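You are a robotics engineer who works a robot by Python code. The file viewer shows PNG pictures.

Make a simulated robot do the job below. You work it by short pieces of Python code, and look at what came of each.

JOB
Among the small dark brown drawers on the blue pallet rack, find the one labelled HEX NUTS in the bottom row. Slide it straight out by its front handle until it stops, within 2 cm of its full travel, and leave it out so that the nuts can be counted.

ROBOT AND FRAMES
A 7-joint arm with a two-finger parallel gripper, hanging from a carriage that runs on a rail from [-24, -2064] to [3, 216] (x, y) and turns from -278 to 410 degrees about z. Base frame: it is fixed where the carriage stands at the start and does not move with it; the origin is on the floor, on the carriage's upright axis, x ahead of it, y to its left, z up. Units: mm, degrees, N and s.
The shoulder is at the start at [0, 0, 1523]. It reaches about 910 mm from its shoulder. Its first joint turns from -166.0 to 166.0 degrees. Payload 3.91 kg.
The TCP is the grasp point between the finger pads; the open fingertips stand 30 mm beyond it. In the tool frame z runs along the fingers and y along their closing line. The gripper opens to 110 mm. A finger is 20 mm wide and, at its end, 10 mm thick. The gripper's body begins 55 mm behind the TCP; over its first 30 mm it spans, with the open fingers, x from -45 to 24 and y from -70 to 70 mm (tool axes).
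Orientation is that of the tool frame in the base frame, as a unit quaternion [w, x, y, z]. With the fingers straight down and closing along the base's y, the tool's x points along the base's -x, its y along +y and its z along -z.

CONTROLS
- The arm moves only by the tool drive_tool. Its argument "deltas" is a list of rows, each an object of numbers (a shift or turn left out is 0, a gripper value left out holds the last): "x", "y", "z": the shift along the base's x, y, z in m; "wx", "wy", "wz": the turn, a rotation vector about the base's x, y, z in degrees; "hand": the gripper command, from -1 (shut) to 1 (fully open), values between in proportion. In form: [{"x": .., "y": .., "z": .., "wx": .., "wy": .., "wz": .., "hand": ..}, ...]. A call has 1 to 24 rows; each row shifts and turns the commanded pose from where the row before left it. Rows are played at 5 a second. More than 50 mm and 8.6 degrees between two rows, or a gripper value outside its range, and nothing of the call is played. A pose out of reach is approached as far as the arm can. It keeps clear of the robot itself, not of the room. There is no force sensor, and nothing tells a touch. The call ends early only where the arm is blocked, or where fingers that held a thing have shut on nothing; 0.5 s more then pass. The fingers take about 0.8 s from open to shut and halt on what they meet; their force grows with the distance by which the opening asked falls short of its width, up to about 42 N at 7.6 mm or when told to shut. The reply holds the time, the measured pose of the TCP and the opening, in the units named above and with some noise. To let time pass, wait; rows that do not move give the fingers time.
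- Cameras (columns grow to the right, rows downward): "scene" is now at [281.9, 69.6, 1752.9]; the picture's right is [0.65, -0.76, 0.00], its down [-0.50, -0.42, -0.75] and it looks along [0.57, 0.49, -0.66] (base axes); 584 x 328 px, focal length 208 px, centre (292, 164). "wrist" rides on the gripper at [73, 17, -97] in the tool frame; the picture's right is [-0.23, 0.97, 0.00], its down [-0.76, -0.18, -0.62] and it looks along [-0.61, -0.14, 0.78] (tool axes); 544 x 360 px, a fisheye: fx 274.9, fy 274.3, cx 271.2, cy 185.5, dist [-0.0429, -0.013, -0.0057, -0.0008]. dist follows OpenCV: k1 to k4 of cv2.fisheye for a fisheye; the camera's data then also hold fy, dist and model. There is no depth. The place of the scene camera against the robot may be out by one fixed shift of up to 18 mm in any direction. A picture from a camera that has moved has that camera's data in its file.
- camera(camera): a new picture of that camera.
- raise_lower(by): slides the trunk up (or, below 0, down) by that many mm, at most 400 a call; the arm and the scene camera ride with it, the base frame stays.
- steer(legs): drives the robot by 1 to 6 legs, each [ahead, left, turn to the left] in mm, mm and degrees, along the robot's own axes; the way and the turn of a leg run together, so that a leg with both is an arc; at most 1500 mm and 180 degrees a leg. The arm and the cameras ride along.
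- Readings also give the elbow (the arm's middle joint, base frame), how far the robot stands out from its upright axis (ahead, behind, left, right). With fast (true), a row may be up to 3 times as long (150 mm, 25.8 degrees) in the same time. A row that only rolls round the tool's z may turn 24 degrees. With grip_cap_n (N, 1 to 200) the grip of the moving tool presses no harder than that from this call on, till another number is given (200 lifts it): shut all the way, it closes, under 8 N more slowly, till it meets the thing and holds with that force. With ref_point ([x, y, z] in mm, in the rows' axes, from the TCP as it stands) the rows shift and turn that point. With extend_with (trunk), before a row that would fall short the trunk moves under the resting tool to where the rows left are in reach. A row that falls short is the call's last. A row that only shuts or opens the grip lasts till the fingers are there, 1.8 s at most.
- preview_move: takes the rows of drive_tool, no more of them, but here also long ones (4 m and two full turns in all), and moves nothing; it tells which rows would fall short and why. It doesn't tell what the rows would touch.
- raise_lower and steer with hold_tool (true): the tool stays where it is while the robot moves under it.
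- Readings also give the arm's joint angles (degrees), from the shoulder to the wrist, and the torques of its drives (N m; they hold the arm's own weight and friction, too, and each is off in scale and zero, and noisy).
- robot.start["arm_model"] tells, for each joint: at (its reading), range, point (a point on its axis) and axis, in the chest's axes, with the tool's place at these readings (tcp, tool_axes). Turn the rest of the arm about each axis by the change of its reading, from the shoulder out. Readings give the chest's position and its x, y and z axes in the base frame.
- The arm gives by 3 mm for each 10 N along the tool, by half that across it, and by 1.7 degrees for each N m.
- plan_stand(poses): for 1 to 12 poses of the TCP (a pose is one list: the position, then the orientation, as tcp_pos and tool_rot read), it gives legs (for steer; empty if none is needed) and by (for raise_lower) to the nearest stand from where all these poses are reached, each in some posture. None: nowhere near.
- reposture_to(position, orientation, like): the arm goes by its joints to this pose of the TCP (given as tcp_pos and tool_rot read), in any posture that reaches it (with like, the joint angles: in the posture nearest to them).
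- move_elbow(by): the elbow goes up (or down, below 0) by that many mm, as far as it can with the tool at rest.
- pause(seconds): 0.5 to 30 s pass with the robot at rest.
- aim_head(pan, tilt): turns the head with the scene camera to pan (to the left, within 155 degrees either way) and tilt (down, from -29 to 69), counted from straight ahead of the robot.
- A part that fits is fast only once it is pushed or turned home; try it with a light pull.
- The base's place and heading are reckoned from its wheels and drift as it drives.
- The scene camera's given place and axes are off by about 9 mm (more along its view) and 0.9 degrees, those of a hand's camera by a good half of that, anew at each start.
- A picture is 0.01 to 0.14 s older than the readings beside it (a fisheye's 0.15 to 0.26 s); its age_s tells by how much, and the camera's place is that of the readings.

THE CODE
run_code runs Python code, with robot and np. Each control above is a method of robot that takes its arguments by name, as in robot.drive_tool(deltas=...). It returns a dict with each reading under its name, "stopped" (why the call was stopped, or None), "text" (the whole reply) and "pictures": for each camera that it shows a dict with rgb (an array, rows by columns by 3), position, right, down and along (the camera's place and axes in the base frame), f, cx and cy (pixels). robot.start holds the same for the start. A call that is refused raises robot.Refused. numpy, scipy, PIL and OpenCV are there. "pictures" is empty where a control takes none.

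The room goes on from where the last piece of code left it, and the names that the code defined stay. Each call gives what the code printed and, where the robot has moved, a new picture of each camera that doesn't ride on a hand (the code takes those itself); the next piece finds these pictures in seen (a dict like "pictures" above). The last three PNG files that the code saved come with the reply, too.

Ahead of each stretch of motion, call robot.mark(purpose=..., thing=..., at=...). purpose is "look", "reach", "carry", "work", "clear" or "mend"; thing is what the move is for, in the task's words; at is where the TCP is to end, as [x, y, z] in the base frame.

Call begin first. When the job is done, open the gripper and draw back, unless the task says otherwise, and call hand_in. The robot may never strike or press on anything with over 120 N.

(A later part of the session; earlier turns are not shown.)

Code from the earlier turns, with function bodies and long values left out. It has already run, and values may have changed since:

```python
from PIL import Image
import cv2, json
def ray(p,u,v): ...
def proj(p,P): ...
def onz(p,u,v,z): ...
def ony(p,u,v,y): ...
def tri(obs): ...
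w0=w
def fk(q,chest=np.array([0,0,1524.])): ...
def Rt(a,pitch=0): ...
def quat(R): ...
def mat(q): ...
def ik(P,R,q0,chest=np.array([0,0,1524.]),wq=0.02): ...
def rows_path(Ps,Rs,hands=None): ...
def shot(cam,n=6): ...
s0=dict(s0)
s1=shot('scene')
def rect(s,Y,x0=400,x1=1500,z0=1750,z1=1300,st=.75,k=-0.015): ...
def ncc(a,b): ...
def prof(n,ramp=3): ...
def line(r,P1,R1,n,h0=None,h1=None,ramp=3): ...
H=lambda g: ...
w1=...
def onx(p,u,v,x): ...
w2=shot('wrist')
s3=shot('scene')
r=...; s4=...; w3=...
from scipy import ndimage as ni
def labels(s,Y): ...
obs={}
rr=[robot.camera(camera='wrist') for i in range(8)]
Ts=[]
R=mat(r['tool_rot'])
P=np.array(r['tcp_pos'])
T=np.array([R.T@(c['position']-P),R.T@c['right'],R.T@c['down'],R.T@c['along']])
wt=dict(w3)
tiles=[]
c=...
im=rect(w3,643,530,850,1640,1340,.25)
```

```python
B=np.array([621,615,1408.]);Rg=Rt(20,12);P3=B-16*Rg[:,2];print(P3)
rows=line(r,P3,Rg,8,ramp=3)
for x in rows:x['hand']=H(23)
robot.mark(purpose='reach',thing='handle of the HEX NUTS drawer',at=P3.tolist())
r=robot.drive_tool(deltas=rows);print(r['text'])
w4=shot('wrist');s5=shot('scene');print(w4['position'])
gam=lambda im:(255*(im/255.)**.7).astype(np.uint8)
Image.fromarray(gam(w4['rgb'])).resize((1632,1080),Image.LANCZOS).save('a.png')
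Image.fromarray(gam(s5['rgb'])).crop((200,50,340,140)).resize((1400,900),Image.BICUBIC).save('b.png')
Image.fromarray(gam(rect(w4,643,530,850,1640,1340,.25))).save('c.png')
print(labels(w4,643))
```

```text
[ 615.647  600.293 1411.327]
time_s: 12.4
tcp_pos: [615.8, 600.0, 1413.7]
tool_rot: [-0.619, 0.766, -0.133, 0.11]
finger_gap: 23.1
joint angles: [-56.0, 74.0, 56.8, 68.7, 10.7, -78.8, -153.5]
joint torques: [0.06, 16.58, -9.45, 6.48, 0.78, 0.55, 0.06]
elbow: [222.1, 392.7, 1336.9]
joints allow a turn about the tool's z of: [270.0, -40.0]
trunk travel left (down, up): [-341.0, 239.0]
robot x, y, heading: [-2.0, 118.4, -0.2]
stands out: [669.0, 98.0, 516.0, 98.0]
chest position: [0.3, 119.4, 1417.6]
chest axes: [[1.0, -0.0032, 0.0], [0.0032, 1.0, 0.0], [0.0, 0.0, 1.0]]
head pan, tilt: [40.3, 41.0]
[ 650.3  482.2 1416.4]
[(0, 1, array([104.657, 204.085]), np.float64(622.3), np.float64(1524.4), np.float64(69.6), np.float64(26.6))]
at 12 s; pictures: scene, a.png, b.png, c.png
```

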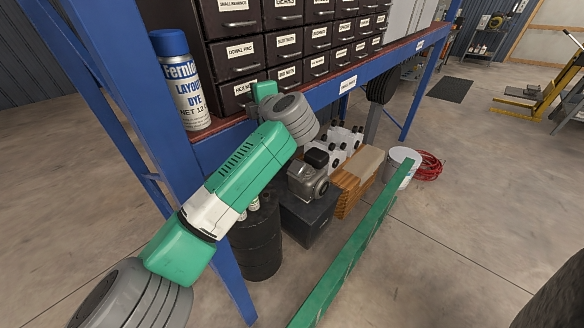

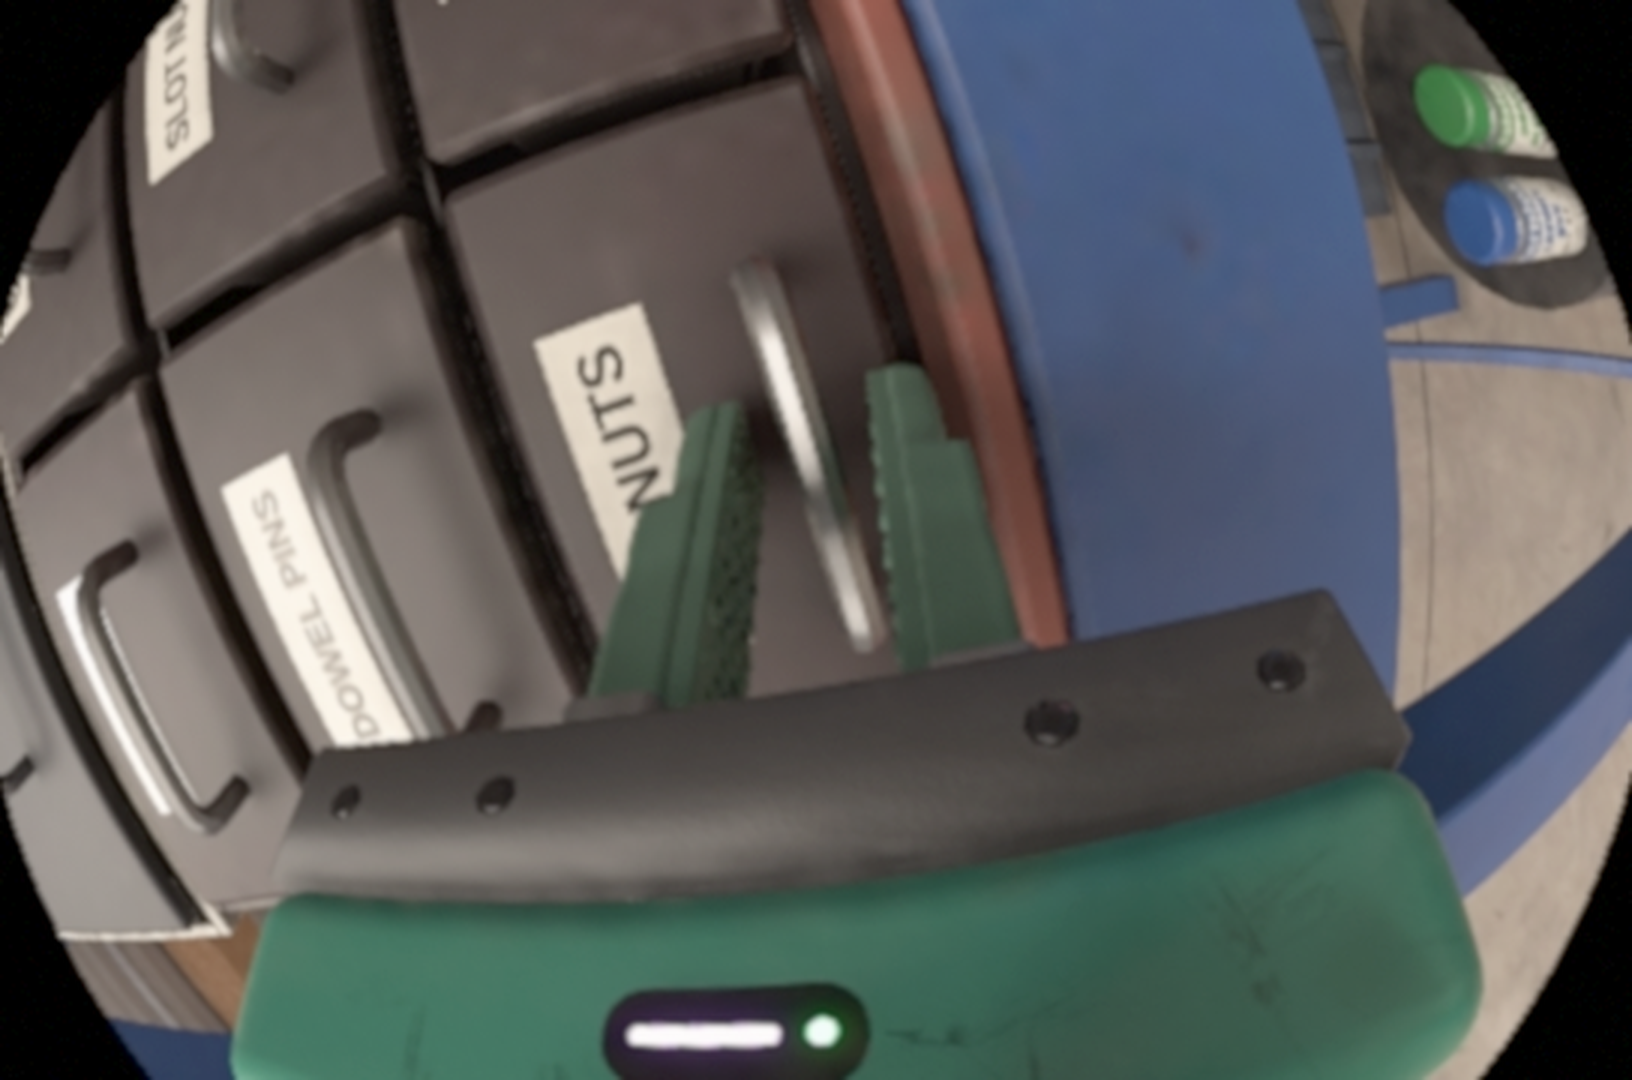

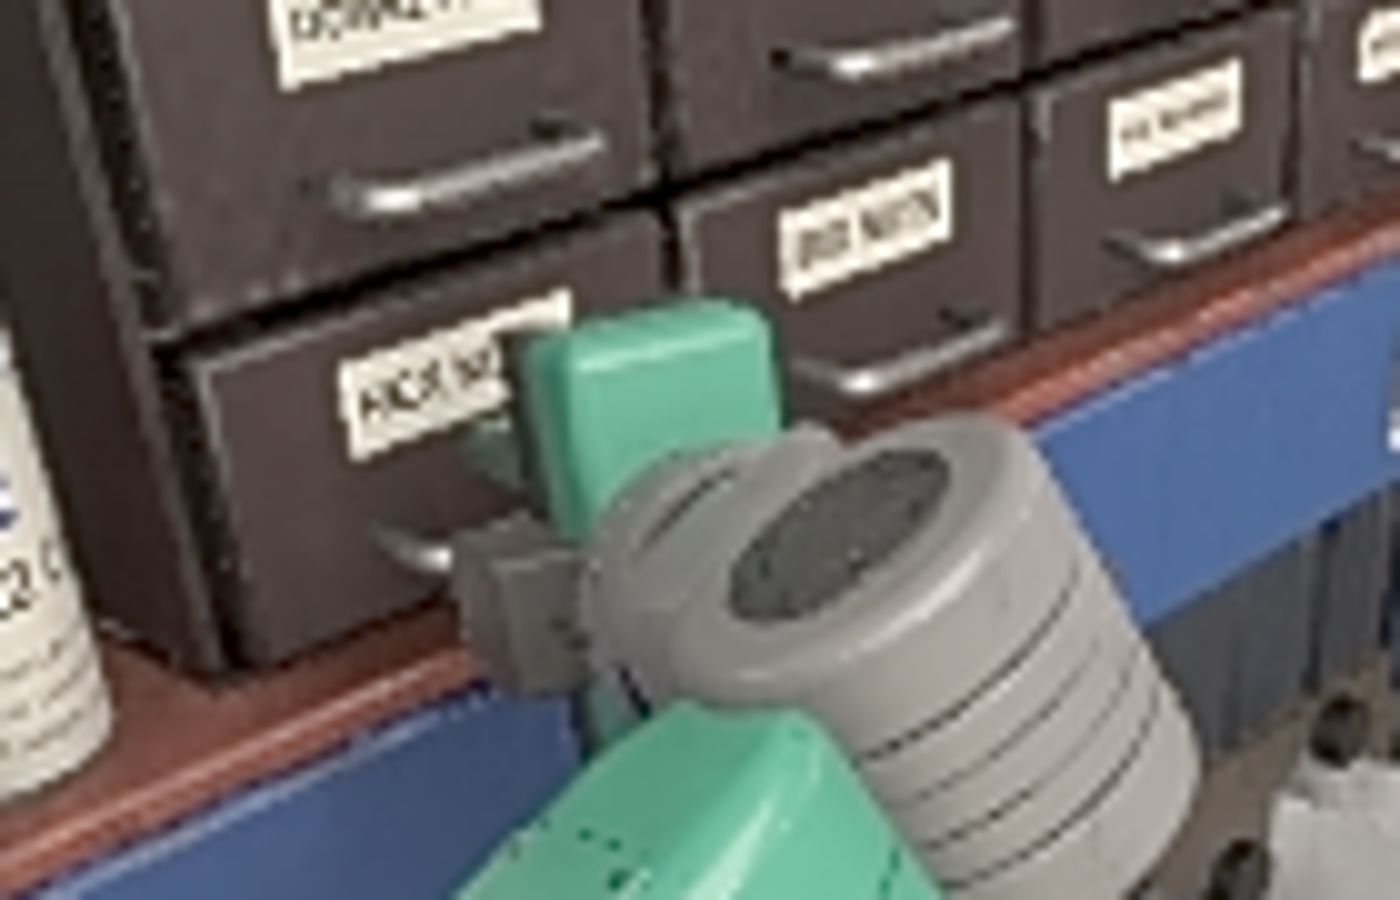

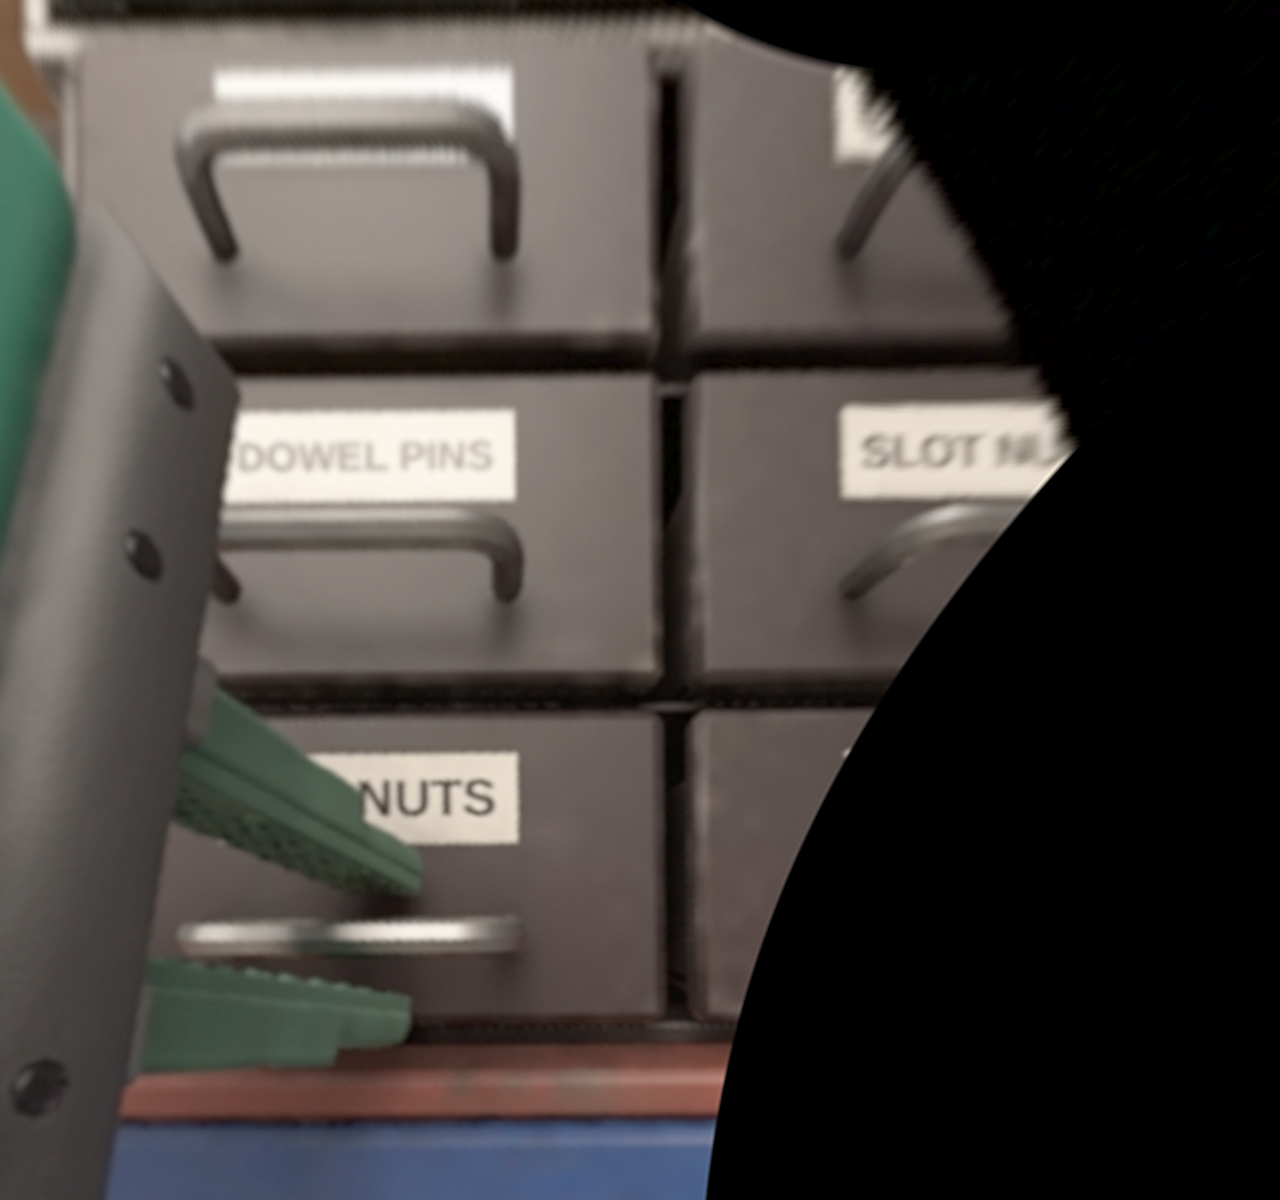

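```python
n=np.cross(ray(wt,790/3-.33,400/3-.33),ray(wt,853/3-.33,600/3-.33))
yoff=-(n@(np.array([0,0,17])-wt['position']))/n[1];print('bar tool-y',yoff)
dz=-float(np.clip(yoff,-3,3))
robot.mark(purpose='reach',thing='handle of the HEX NUTS drawer',at=[616,601,1413+dz])
r=robot.drive_tool(deltas=[dict(z=dz/1000,y=0.001,hand=-1),dict(hand=-1)]);print(r['text'])
w5=shot('wrist');rg=r
Image.fromarray(gam(w5['rgb'])).resize((1632,1080),Image.LANCZOS).save('a.png')
```

```text
bar tool-y 0.4648882421842818
time_s: 13.2
tcp_pos: [614.7, 600.6, 1412.0]
tool_rot: [-0.622, 0.764, -0.127, 0.114]
finger_gap: 8.3
joint angles: [-56.0, 73.5, 56.8, 68.8, 11.7, -78.6, -154.7]
joint torques: [-0.06, 17.03, -9.75, 5.64, 0.98, 1.25, 0.8]
elbow: [222.6, 389.4, 1335.7]
joints allow a turn about the tool's z of: [270.0, -40.0]
trunk travel left (down, up): [-341.0, 239.0]
robot x, y, heading: [-2.0, 118.4, -0.2]
stands out: [670.0, 98.0, 515.0, 99.0]
chest position: [0.2, 119.2, 1417.6]
chest axes: [[1.0, -0.0032, -0.0001], [0.0032, 1.0, -0.0002], [0.0001, 0.0002, 1.0]]
head pan, tilt: [40.3, 41.0]
at 13 s; pictures: scene, a.png
```

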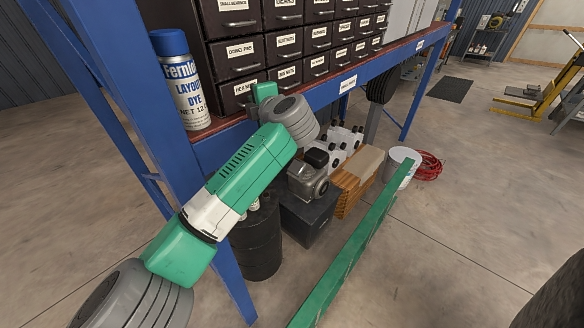

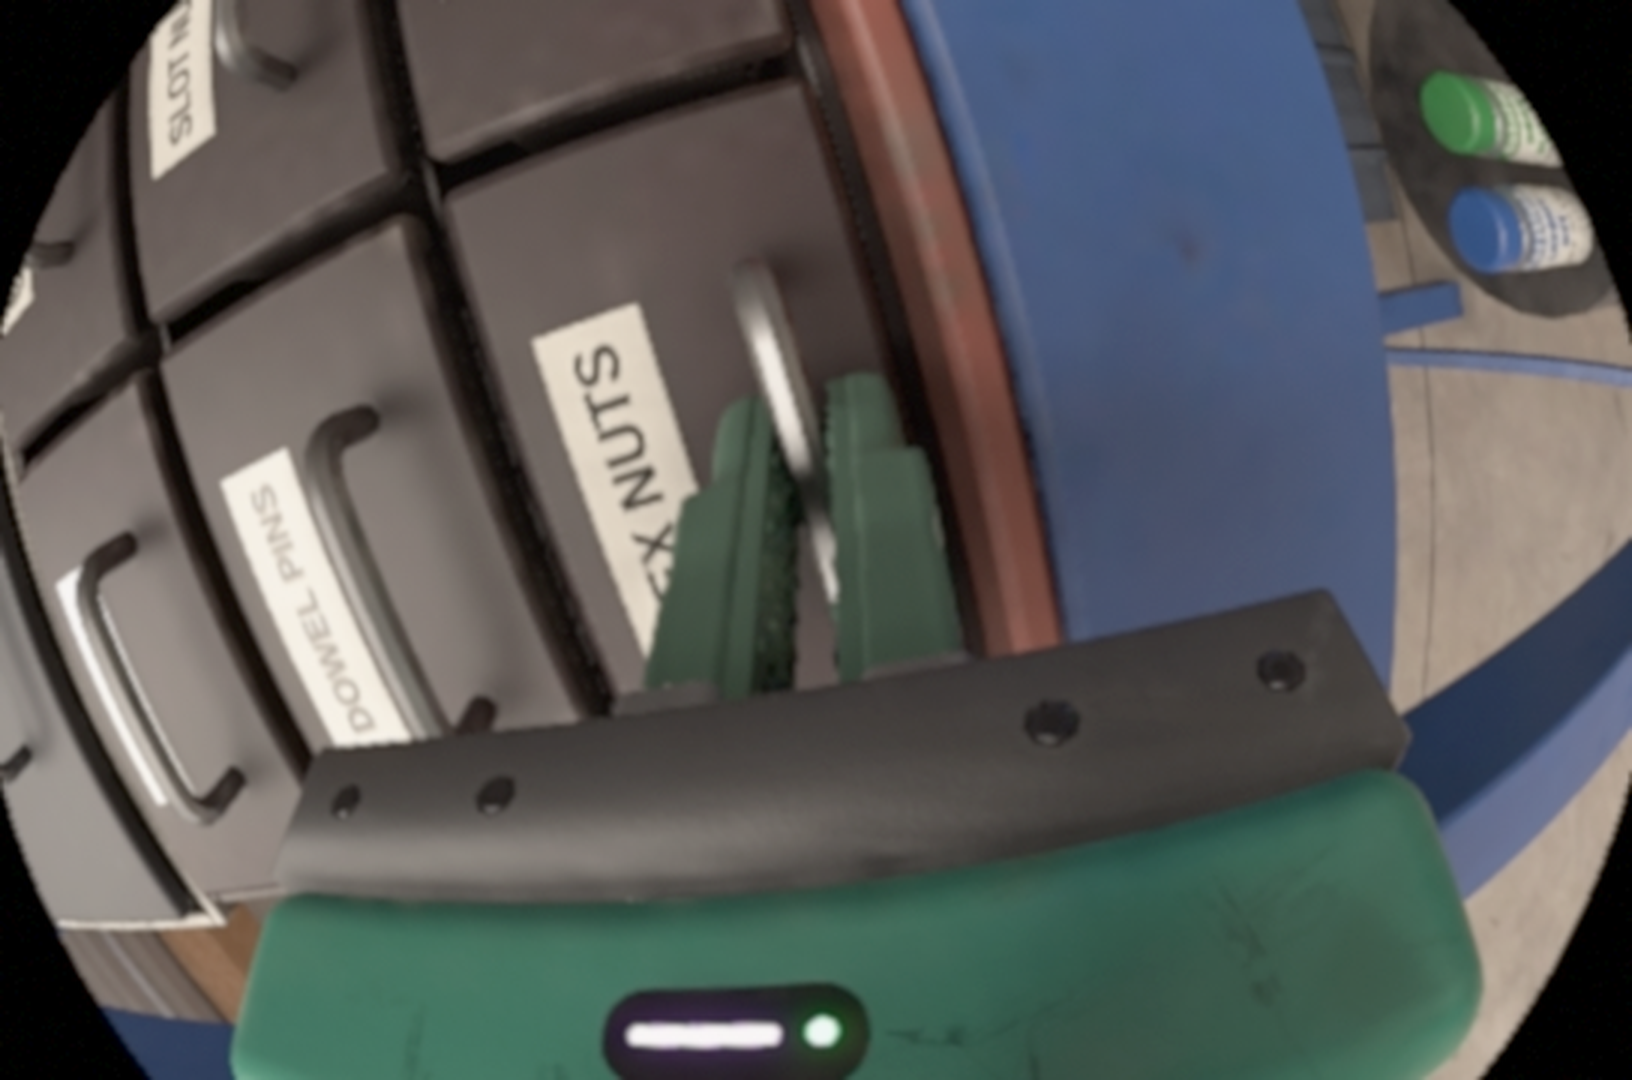

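```python
D=np.array([-0.013,-1,0]);G=np.array(rg['tcp_pos'])
def pull(steps): return robot.drive_tool(deltas=[dict(x=float(D[0]*s/1000),y=float(D[1]*s/1000)) for s in steps])
robot.mark(purpose='work',thing='HEX NUTS drawer',at=(G+160*D).tolist())
r=pull([5,10,15,20,20,20,20,20,15,10,5]);cmd=160;print(r['text'])
w6=shot('wrist');s6=shot('scene')
Image.fromarray(gam(w6['rgb'])).resize((1632,1080),Image.LANCZOS).save('a.png')
Image.fromarray(gam(s6['rgb'])).crop((190,40,390,180)).resize((1400,980),Image.BICUBIC).save('b.png')
```

```text
time_s: 15.7
tcp_pos: [613.2, 440.6, 1412.4]
tool_rot: [-0.622, 0.764, -0.125, 0.118]
finger_gap: 8.2
joint angles: [-47.5, 66.0, 54.6, 86.9, 22.0, -98.6, -151.9]
joint torques: [-1.18, 16.44, -10.82, 5.67, 1.21, -0.96, 1.0]
elbow: [249.8, 343.9, 1293.7]
joints allow a turn about the tool's z of: [250.0, -40.0]
trunk travel left (down, up): [-341.0, 239.0]
robot x, y, heading: [-2.0, 118.4, -0.2]
stands out: [667.0, 100.0, 356.0, 100.0]
chest position: [0.9, 120.1, 1418.8]
chest axes: [[1.0, -0.0034, 0.0006], [0.0034, 1.0, -0.0001], [-0.0006, 0.0001, 1.0]]
head pan, tilt: [40.3, 41.0]
at 16 s; pictures: scene, a.png, b.png
```

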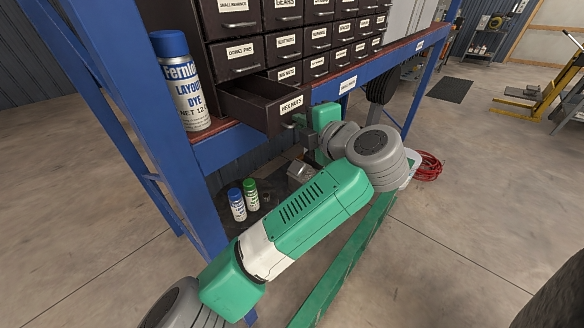

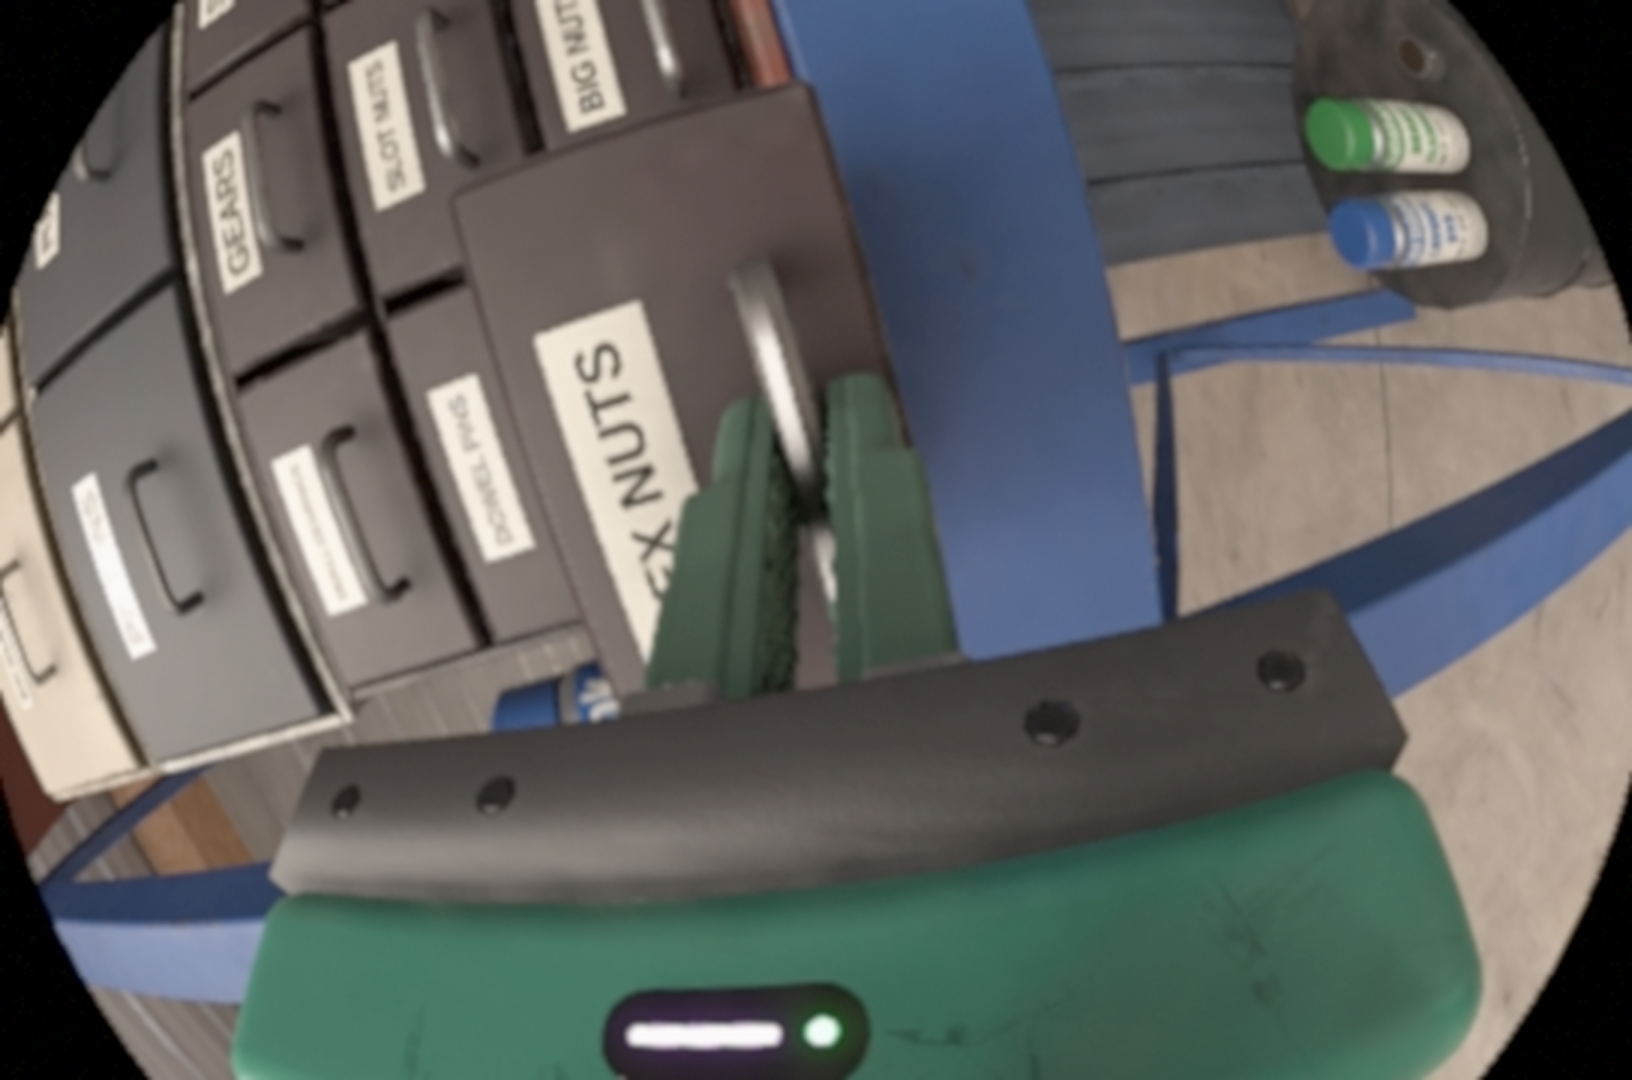

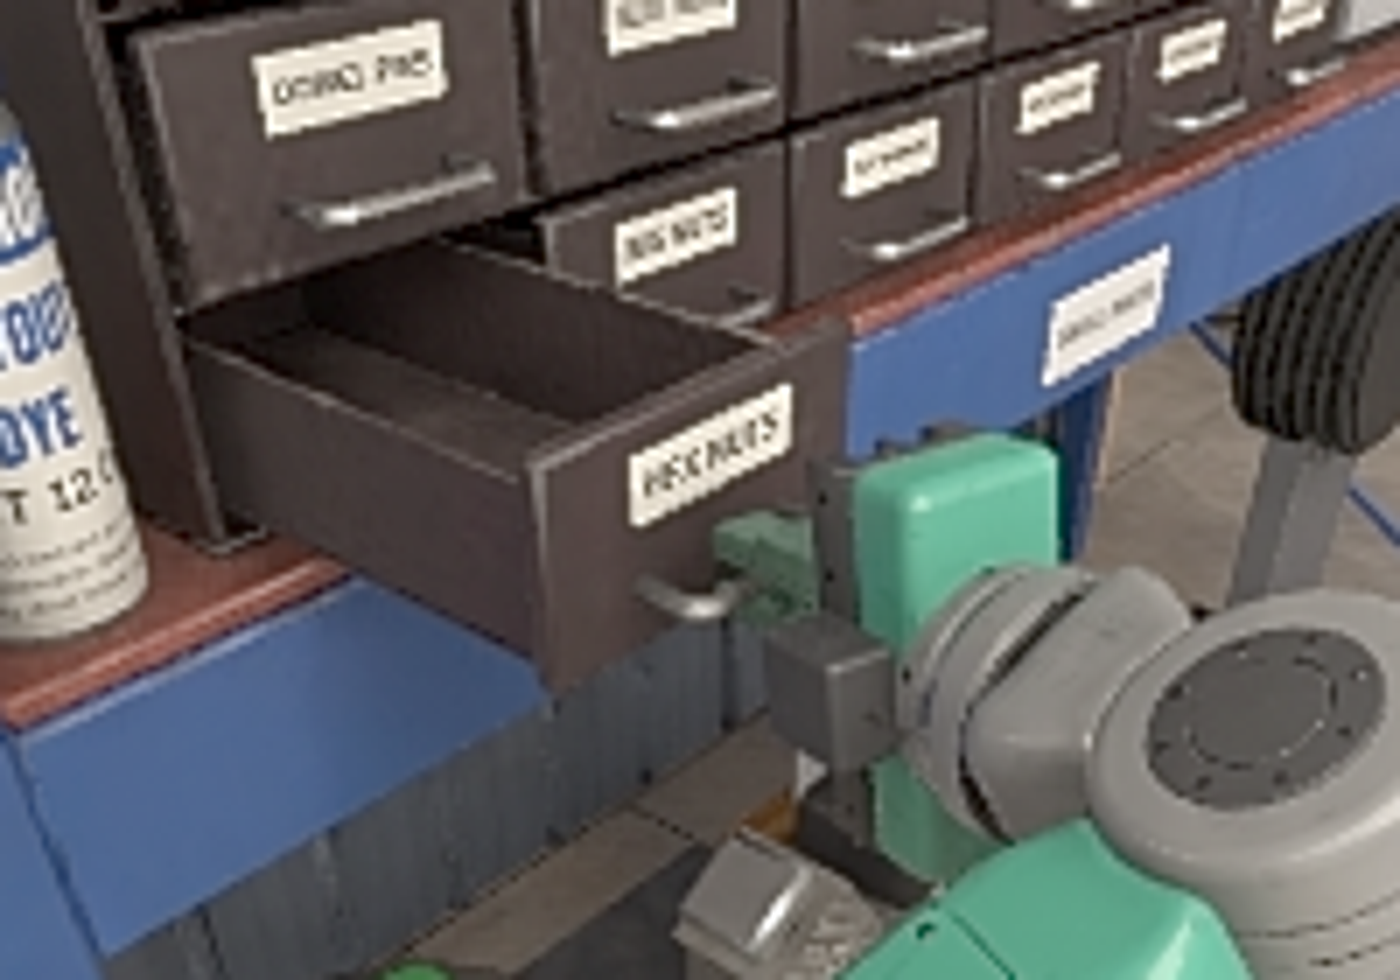

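```python
print('inner corner',onx(s6,233.1,86,685),onx(s6,269,99.5,683))
robot.mark(purpose='work',thing='HEX NUTS drawer',at=(G+250*D).tolist())
for i in range(8):
    r=pull([8,8]);cmd+=16
    out=G[1]-r['tcp_pos'][1];print(cmd,round(out,1),r['tcp_pos'],r['finger_gap'],r['joint torques'],r['joint angles'][5],r['stopped'])
    if r['stopped'] or cmd-out>4 or abs(r['joint torques'][0])>6 or r['finger_gap']<6: break
w7=shot('wrist');s7=shot('scene')
Image.fromarray(gam(w7['rgb'])).resize((1632,1080),Image.LANCZOS).save('a.png')
Image.fromarray(gam(s7['rgb'])).crop((190,40,390,180)).resize((1400,980),Image.BICUBIC).save('b.png')
```

```text
inner corner [ 685.     782.955 1391.327] [ 683.     613.318 1393.553]
176 175.6 [613.7, 425.0, 1412.5] 8.2 [-1.03, 15.35, -10.05, 6.57, 1.22, -0.68, 0.97] -99.7 None
192 190.3 [612.8, 410.3, 1411.6] 8.2 [-1.17, 15.46, -9.57, 7.47, 1.45, -1.0, 1.03] -100.3 None
208 206.3 [612.1, 394.3, 1413.5] 8.2 [-1.44, 15.56, -9.92, 7.43, 1.41, -0.68, 0.9] -101.6 None
224 223.6 [612.7, 377.0, 1411.6] 8.2 [-0.47, 15.37, -8.69, 7.58, 1.14, 0.0, 1.02] -102.0 None
240 239.4 [611.7, 361.2, 1411.9] 8.2 [-0.19, 15.56, -7.1, 7.86, 1.02, 0.2, 1.01] -102.1 None
256 241.4 [612.7, 359.2, 1412.1] 8.2 [11.69, 14.35, 3.91, 14.12, -0.25, -0.24, 0.93] -101.7 None
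at 20 s; pictures: scene, a.png, b.png
```

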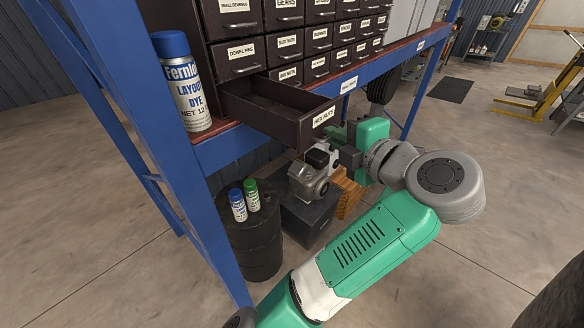

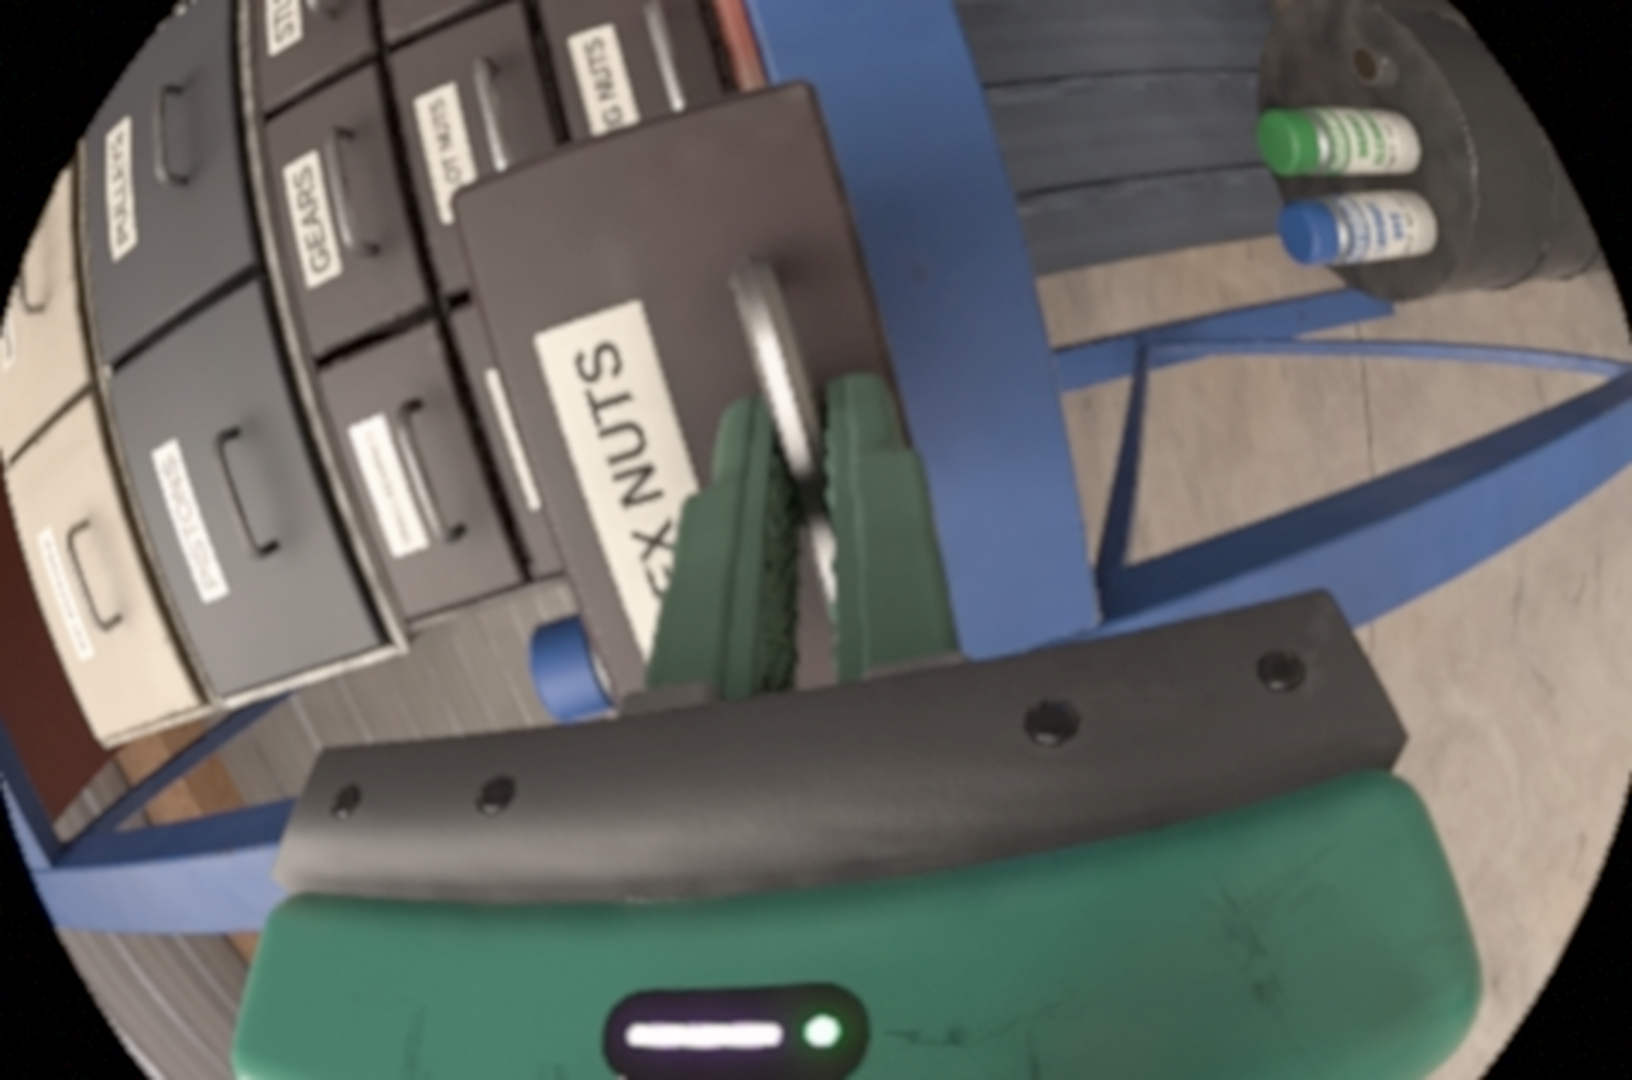

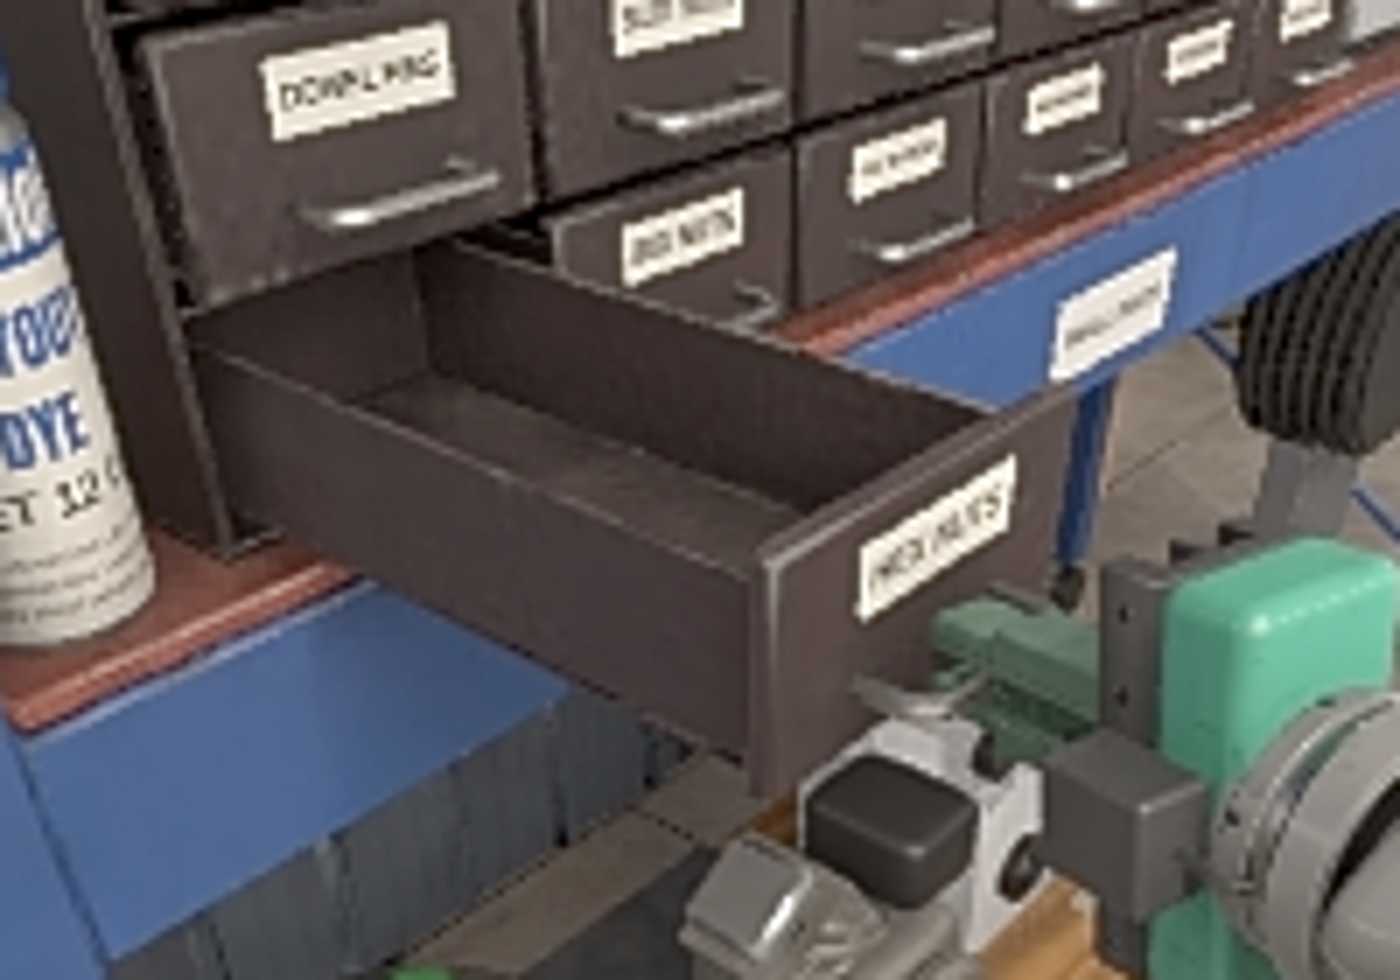

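```python
rows=[dict(hand=H(30))]+[dict(y=-s/1000,z=0.15*s/1000,x=-0.1*s/1000,hand=h) for s,h in zip([8,16,22,18,10],[H(40),H(60),H(85),1,1])]
pv=robot.preview_move(deltas=rows)['text'];print(pv)
if 'every row is in reach' in pv:
    robot.mark(purpose='clear',thing='handle of the HEX NUTS drawer',at=[604,271,1423])
    r=robot.drive_tool(deltas=rows);print(r['text'])
    w8=shot('wrist');s8=shot('scene')
    Image.fromarray(gam(w8['rgb'])).resize((1088,720),Image.LANCZOS).save('a.png')
    Image.fromarray(gam(s8['rgb'])).crop((190,40,390,180)).resize((1400,980),Image.BICUBIC).save('b.png')
    for s in (s7,s8): print(s['position'],[o[3:] for o in labels(s,382)],[o[3:5] for o in labels(s,622)][:2])
```

```text
every row is in reach
time_s: 22.2
tcp_pos: [602.8, 274.0, 1420.7]
tool_rot: [-0.62, 0.765, -0.135, 0.108]
finger_gap: 109.5
joint angles: [-16.1, 53.3, 28.3, 92.8, 53.9, -104.5, -133.8]
joint torques: [0.62, 15.31, -4.48, 6.87, 0.65, 0.99, 0.08]
elbow: [297.1, 185.6, 1235.2]
joints allow a turn about the tool's z of: [310.0, -40.0]
trunk travel left (down, up): [-341.0, 239.0]
robot x, y, heading: [3.1, 120.0, -0.2]
stands out: [658.0, 94.0, 197.0, 94.0]
chest position: [0.8, 121.0, 1416.6]
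chest axes: [[1.0, -0.0032, 0.0], [0.0032, 1.0, 0.0001], [0.0, -0.0001, 1.0]]
head pan, tilt: [40.3, 41.0]
[ 283.6  191.6 1649.1] [(np.float64(608.4), np.float64(1451.6), np.float64(74.8), np.float64(22.9))] [(np.float64(613.0), np.float64(1615.8)), (np.float64(614.2), np.float64(1532.5))]
[ 283.2  189.5 1647.3] [(np.float64(608.6), np.float64(1450.6), np.float64(74.3), np.float64(23.0))] [(np.float64(614.2), np.float64(1531.8)), (np.float64(769.7), np.float64(1531.1))]
at 22 s; pictures: scene, a.png, b.png
```

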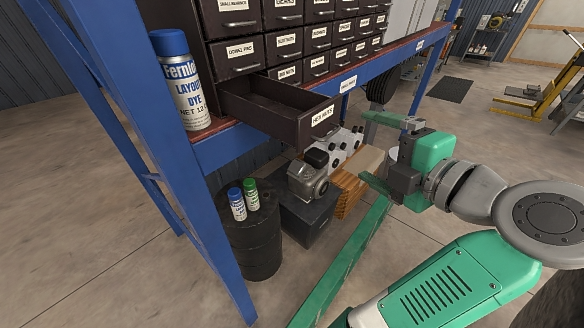

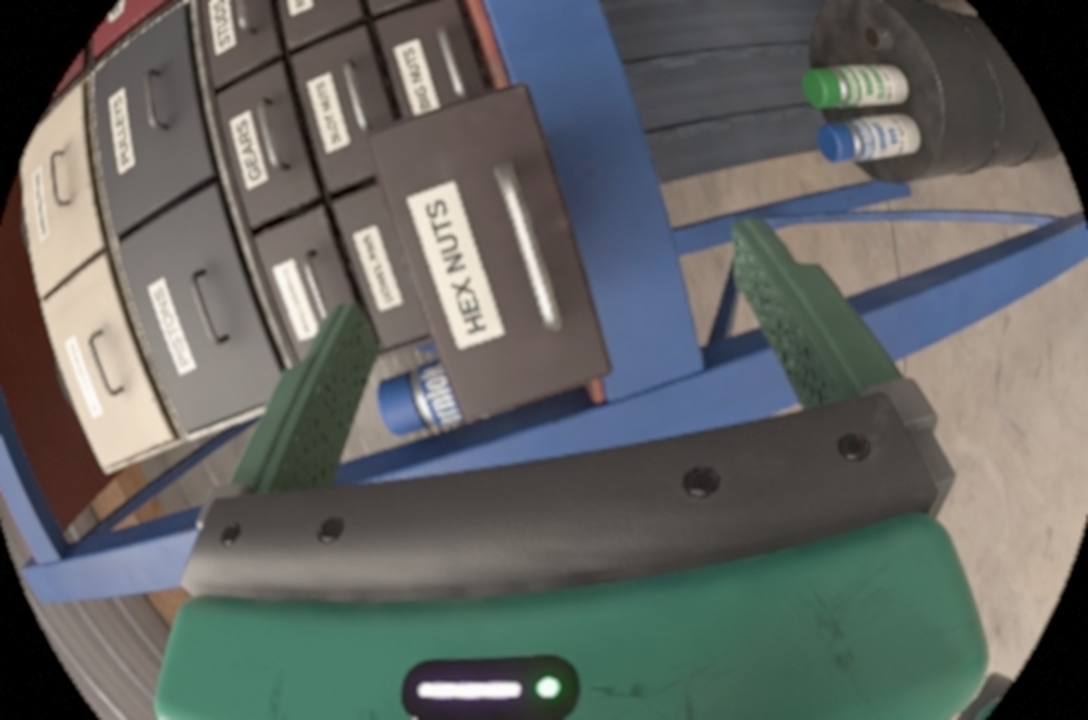

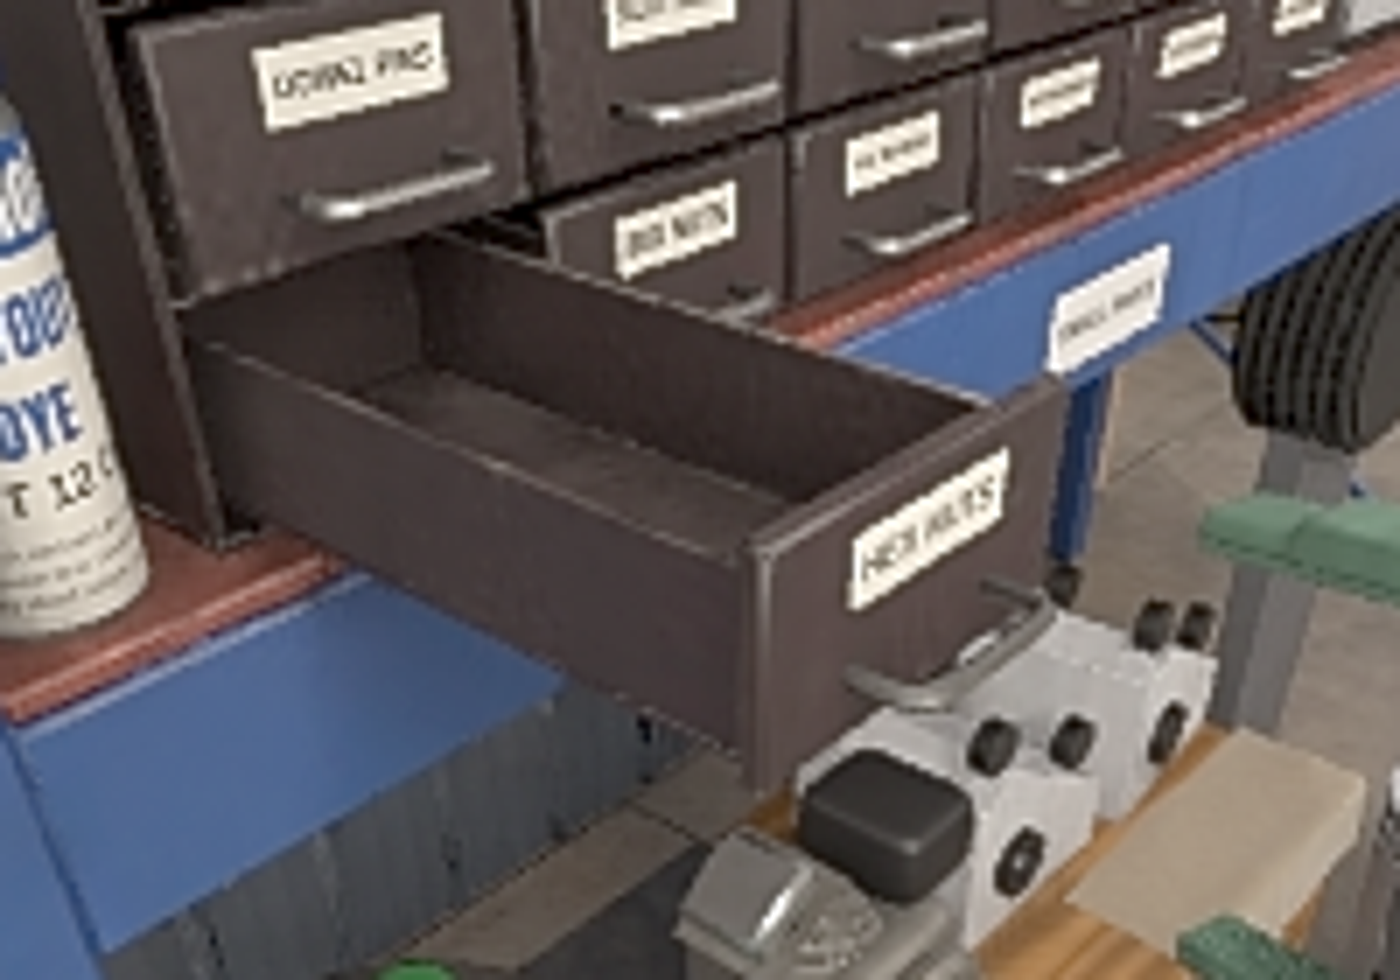

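Request:
hand_in()

```text
Handed in.
```

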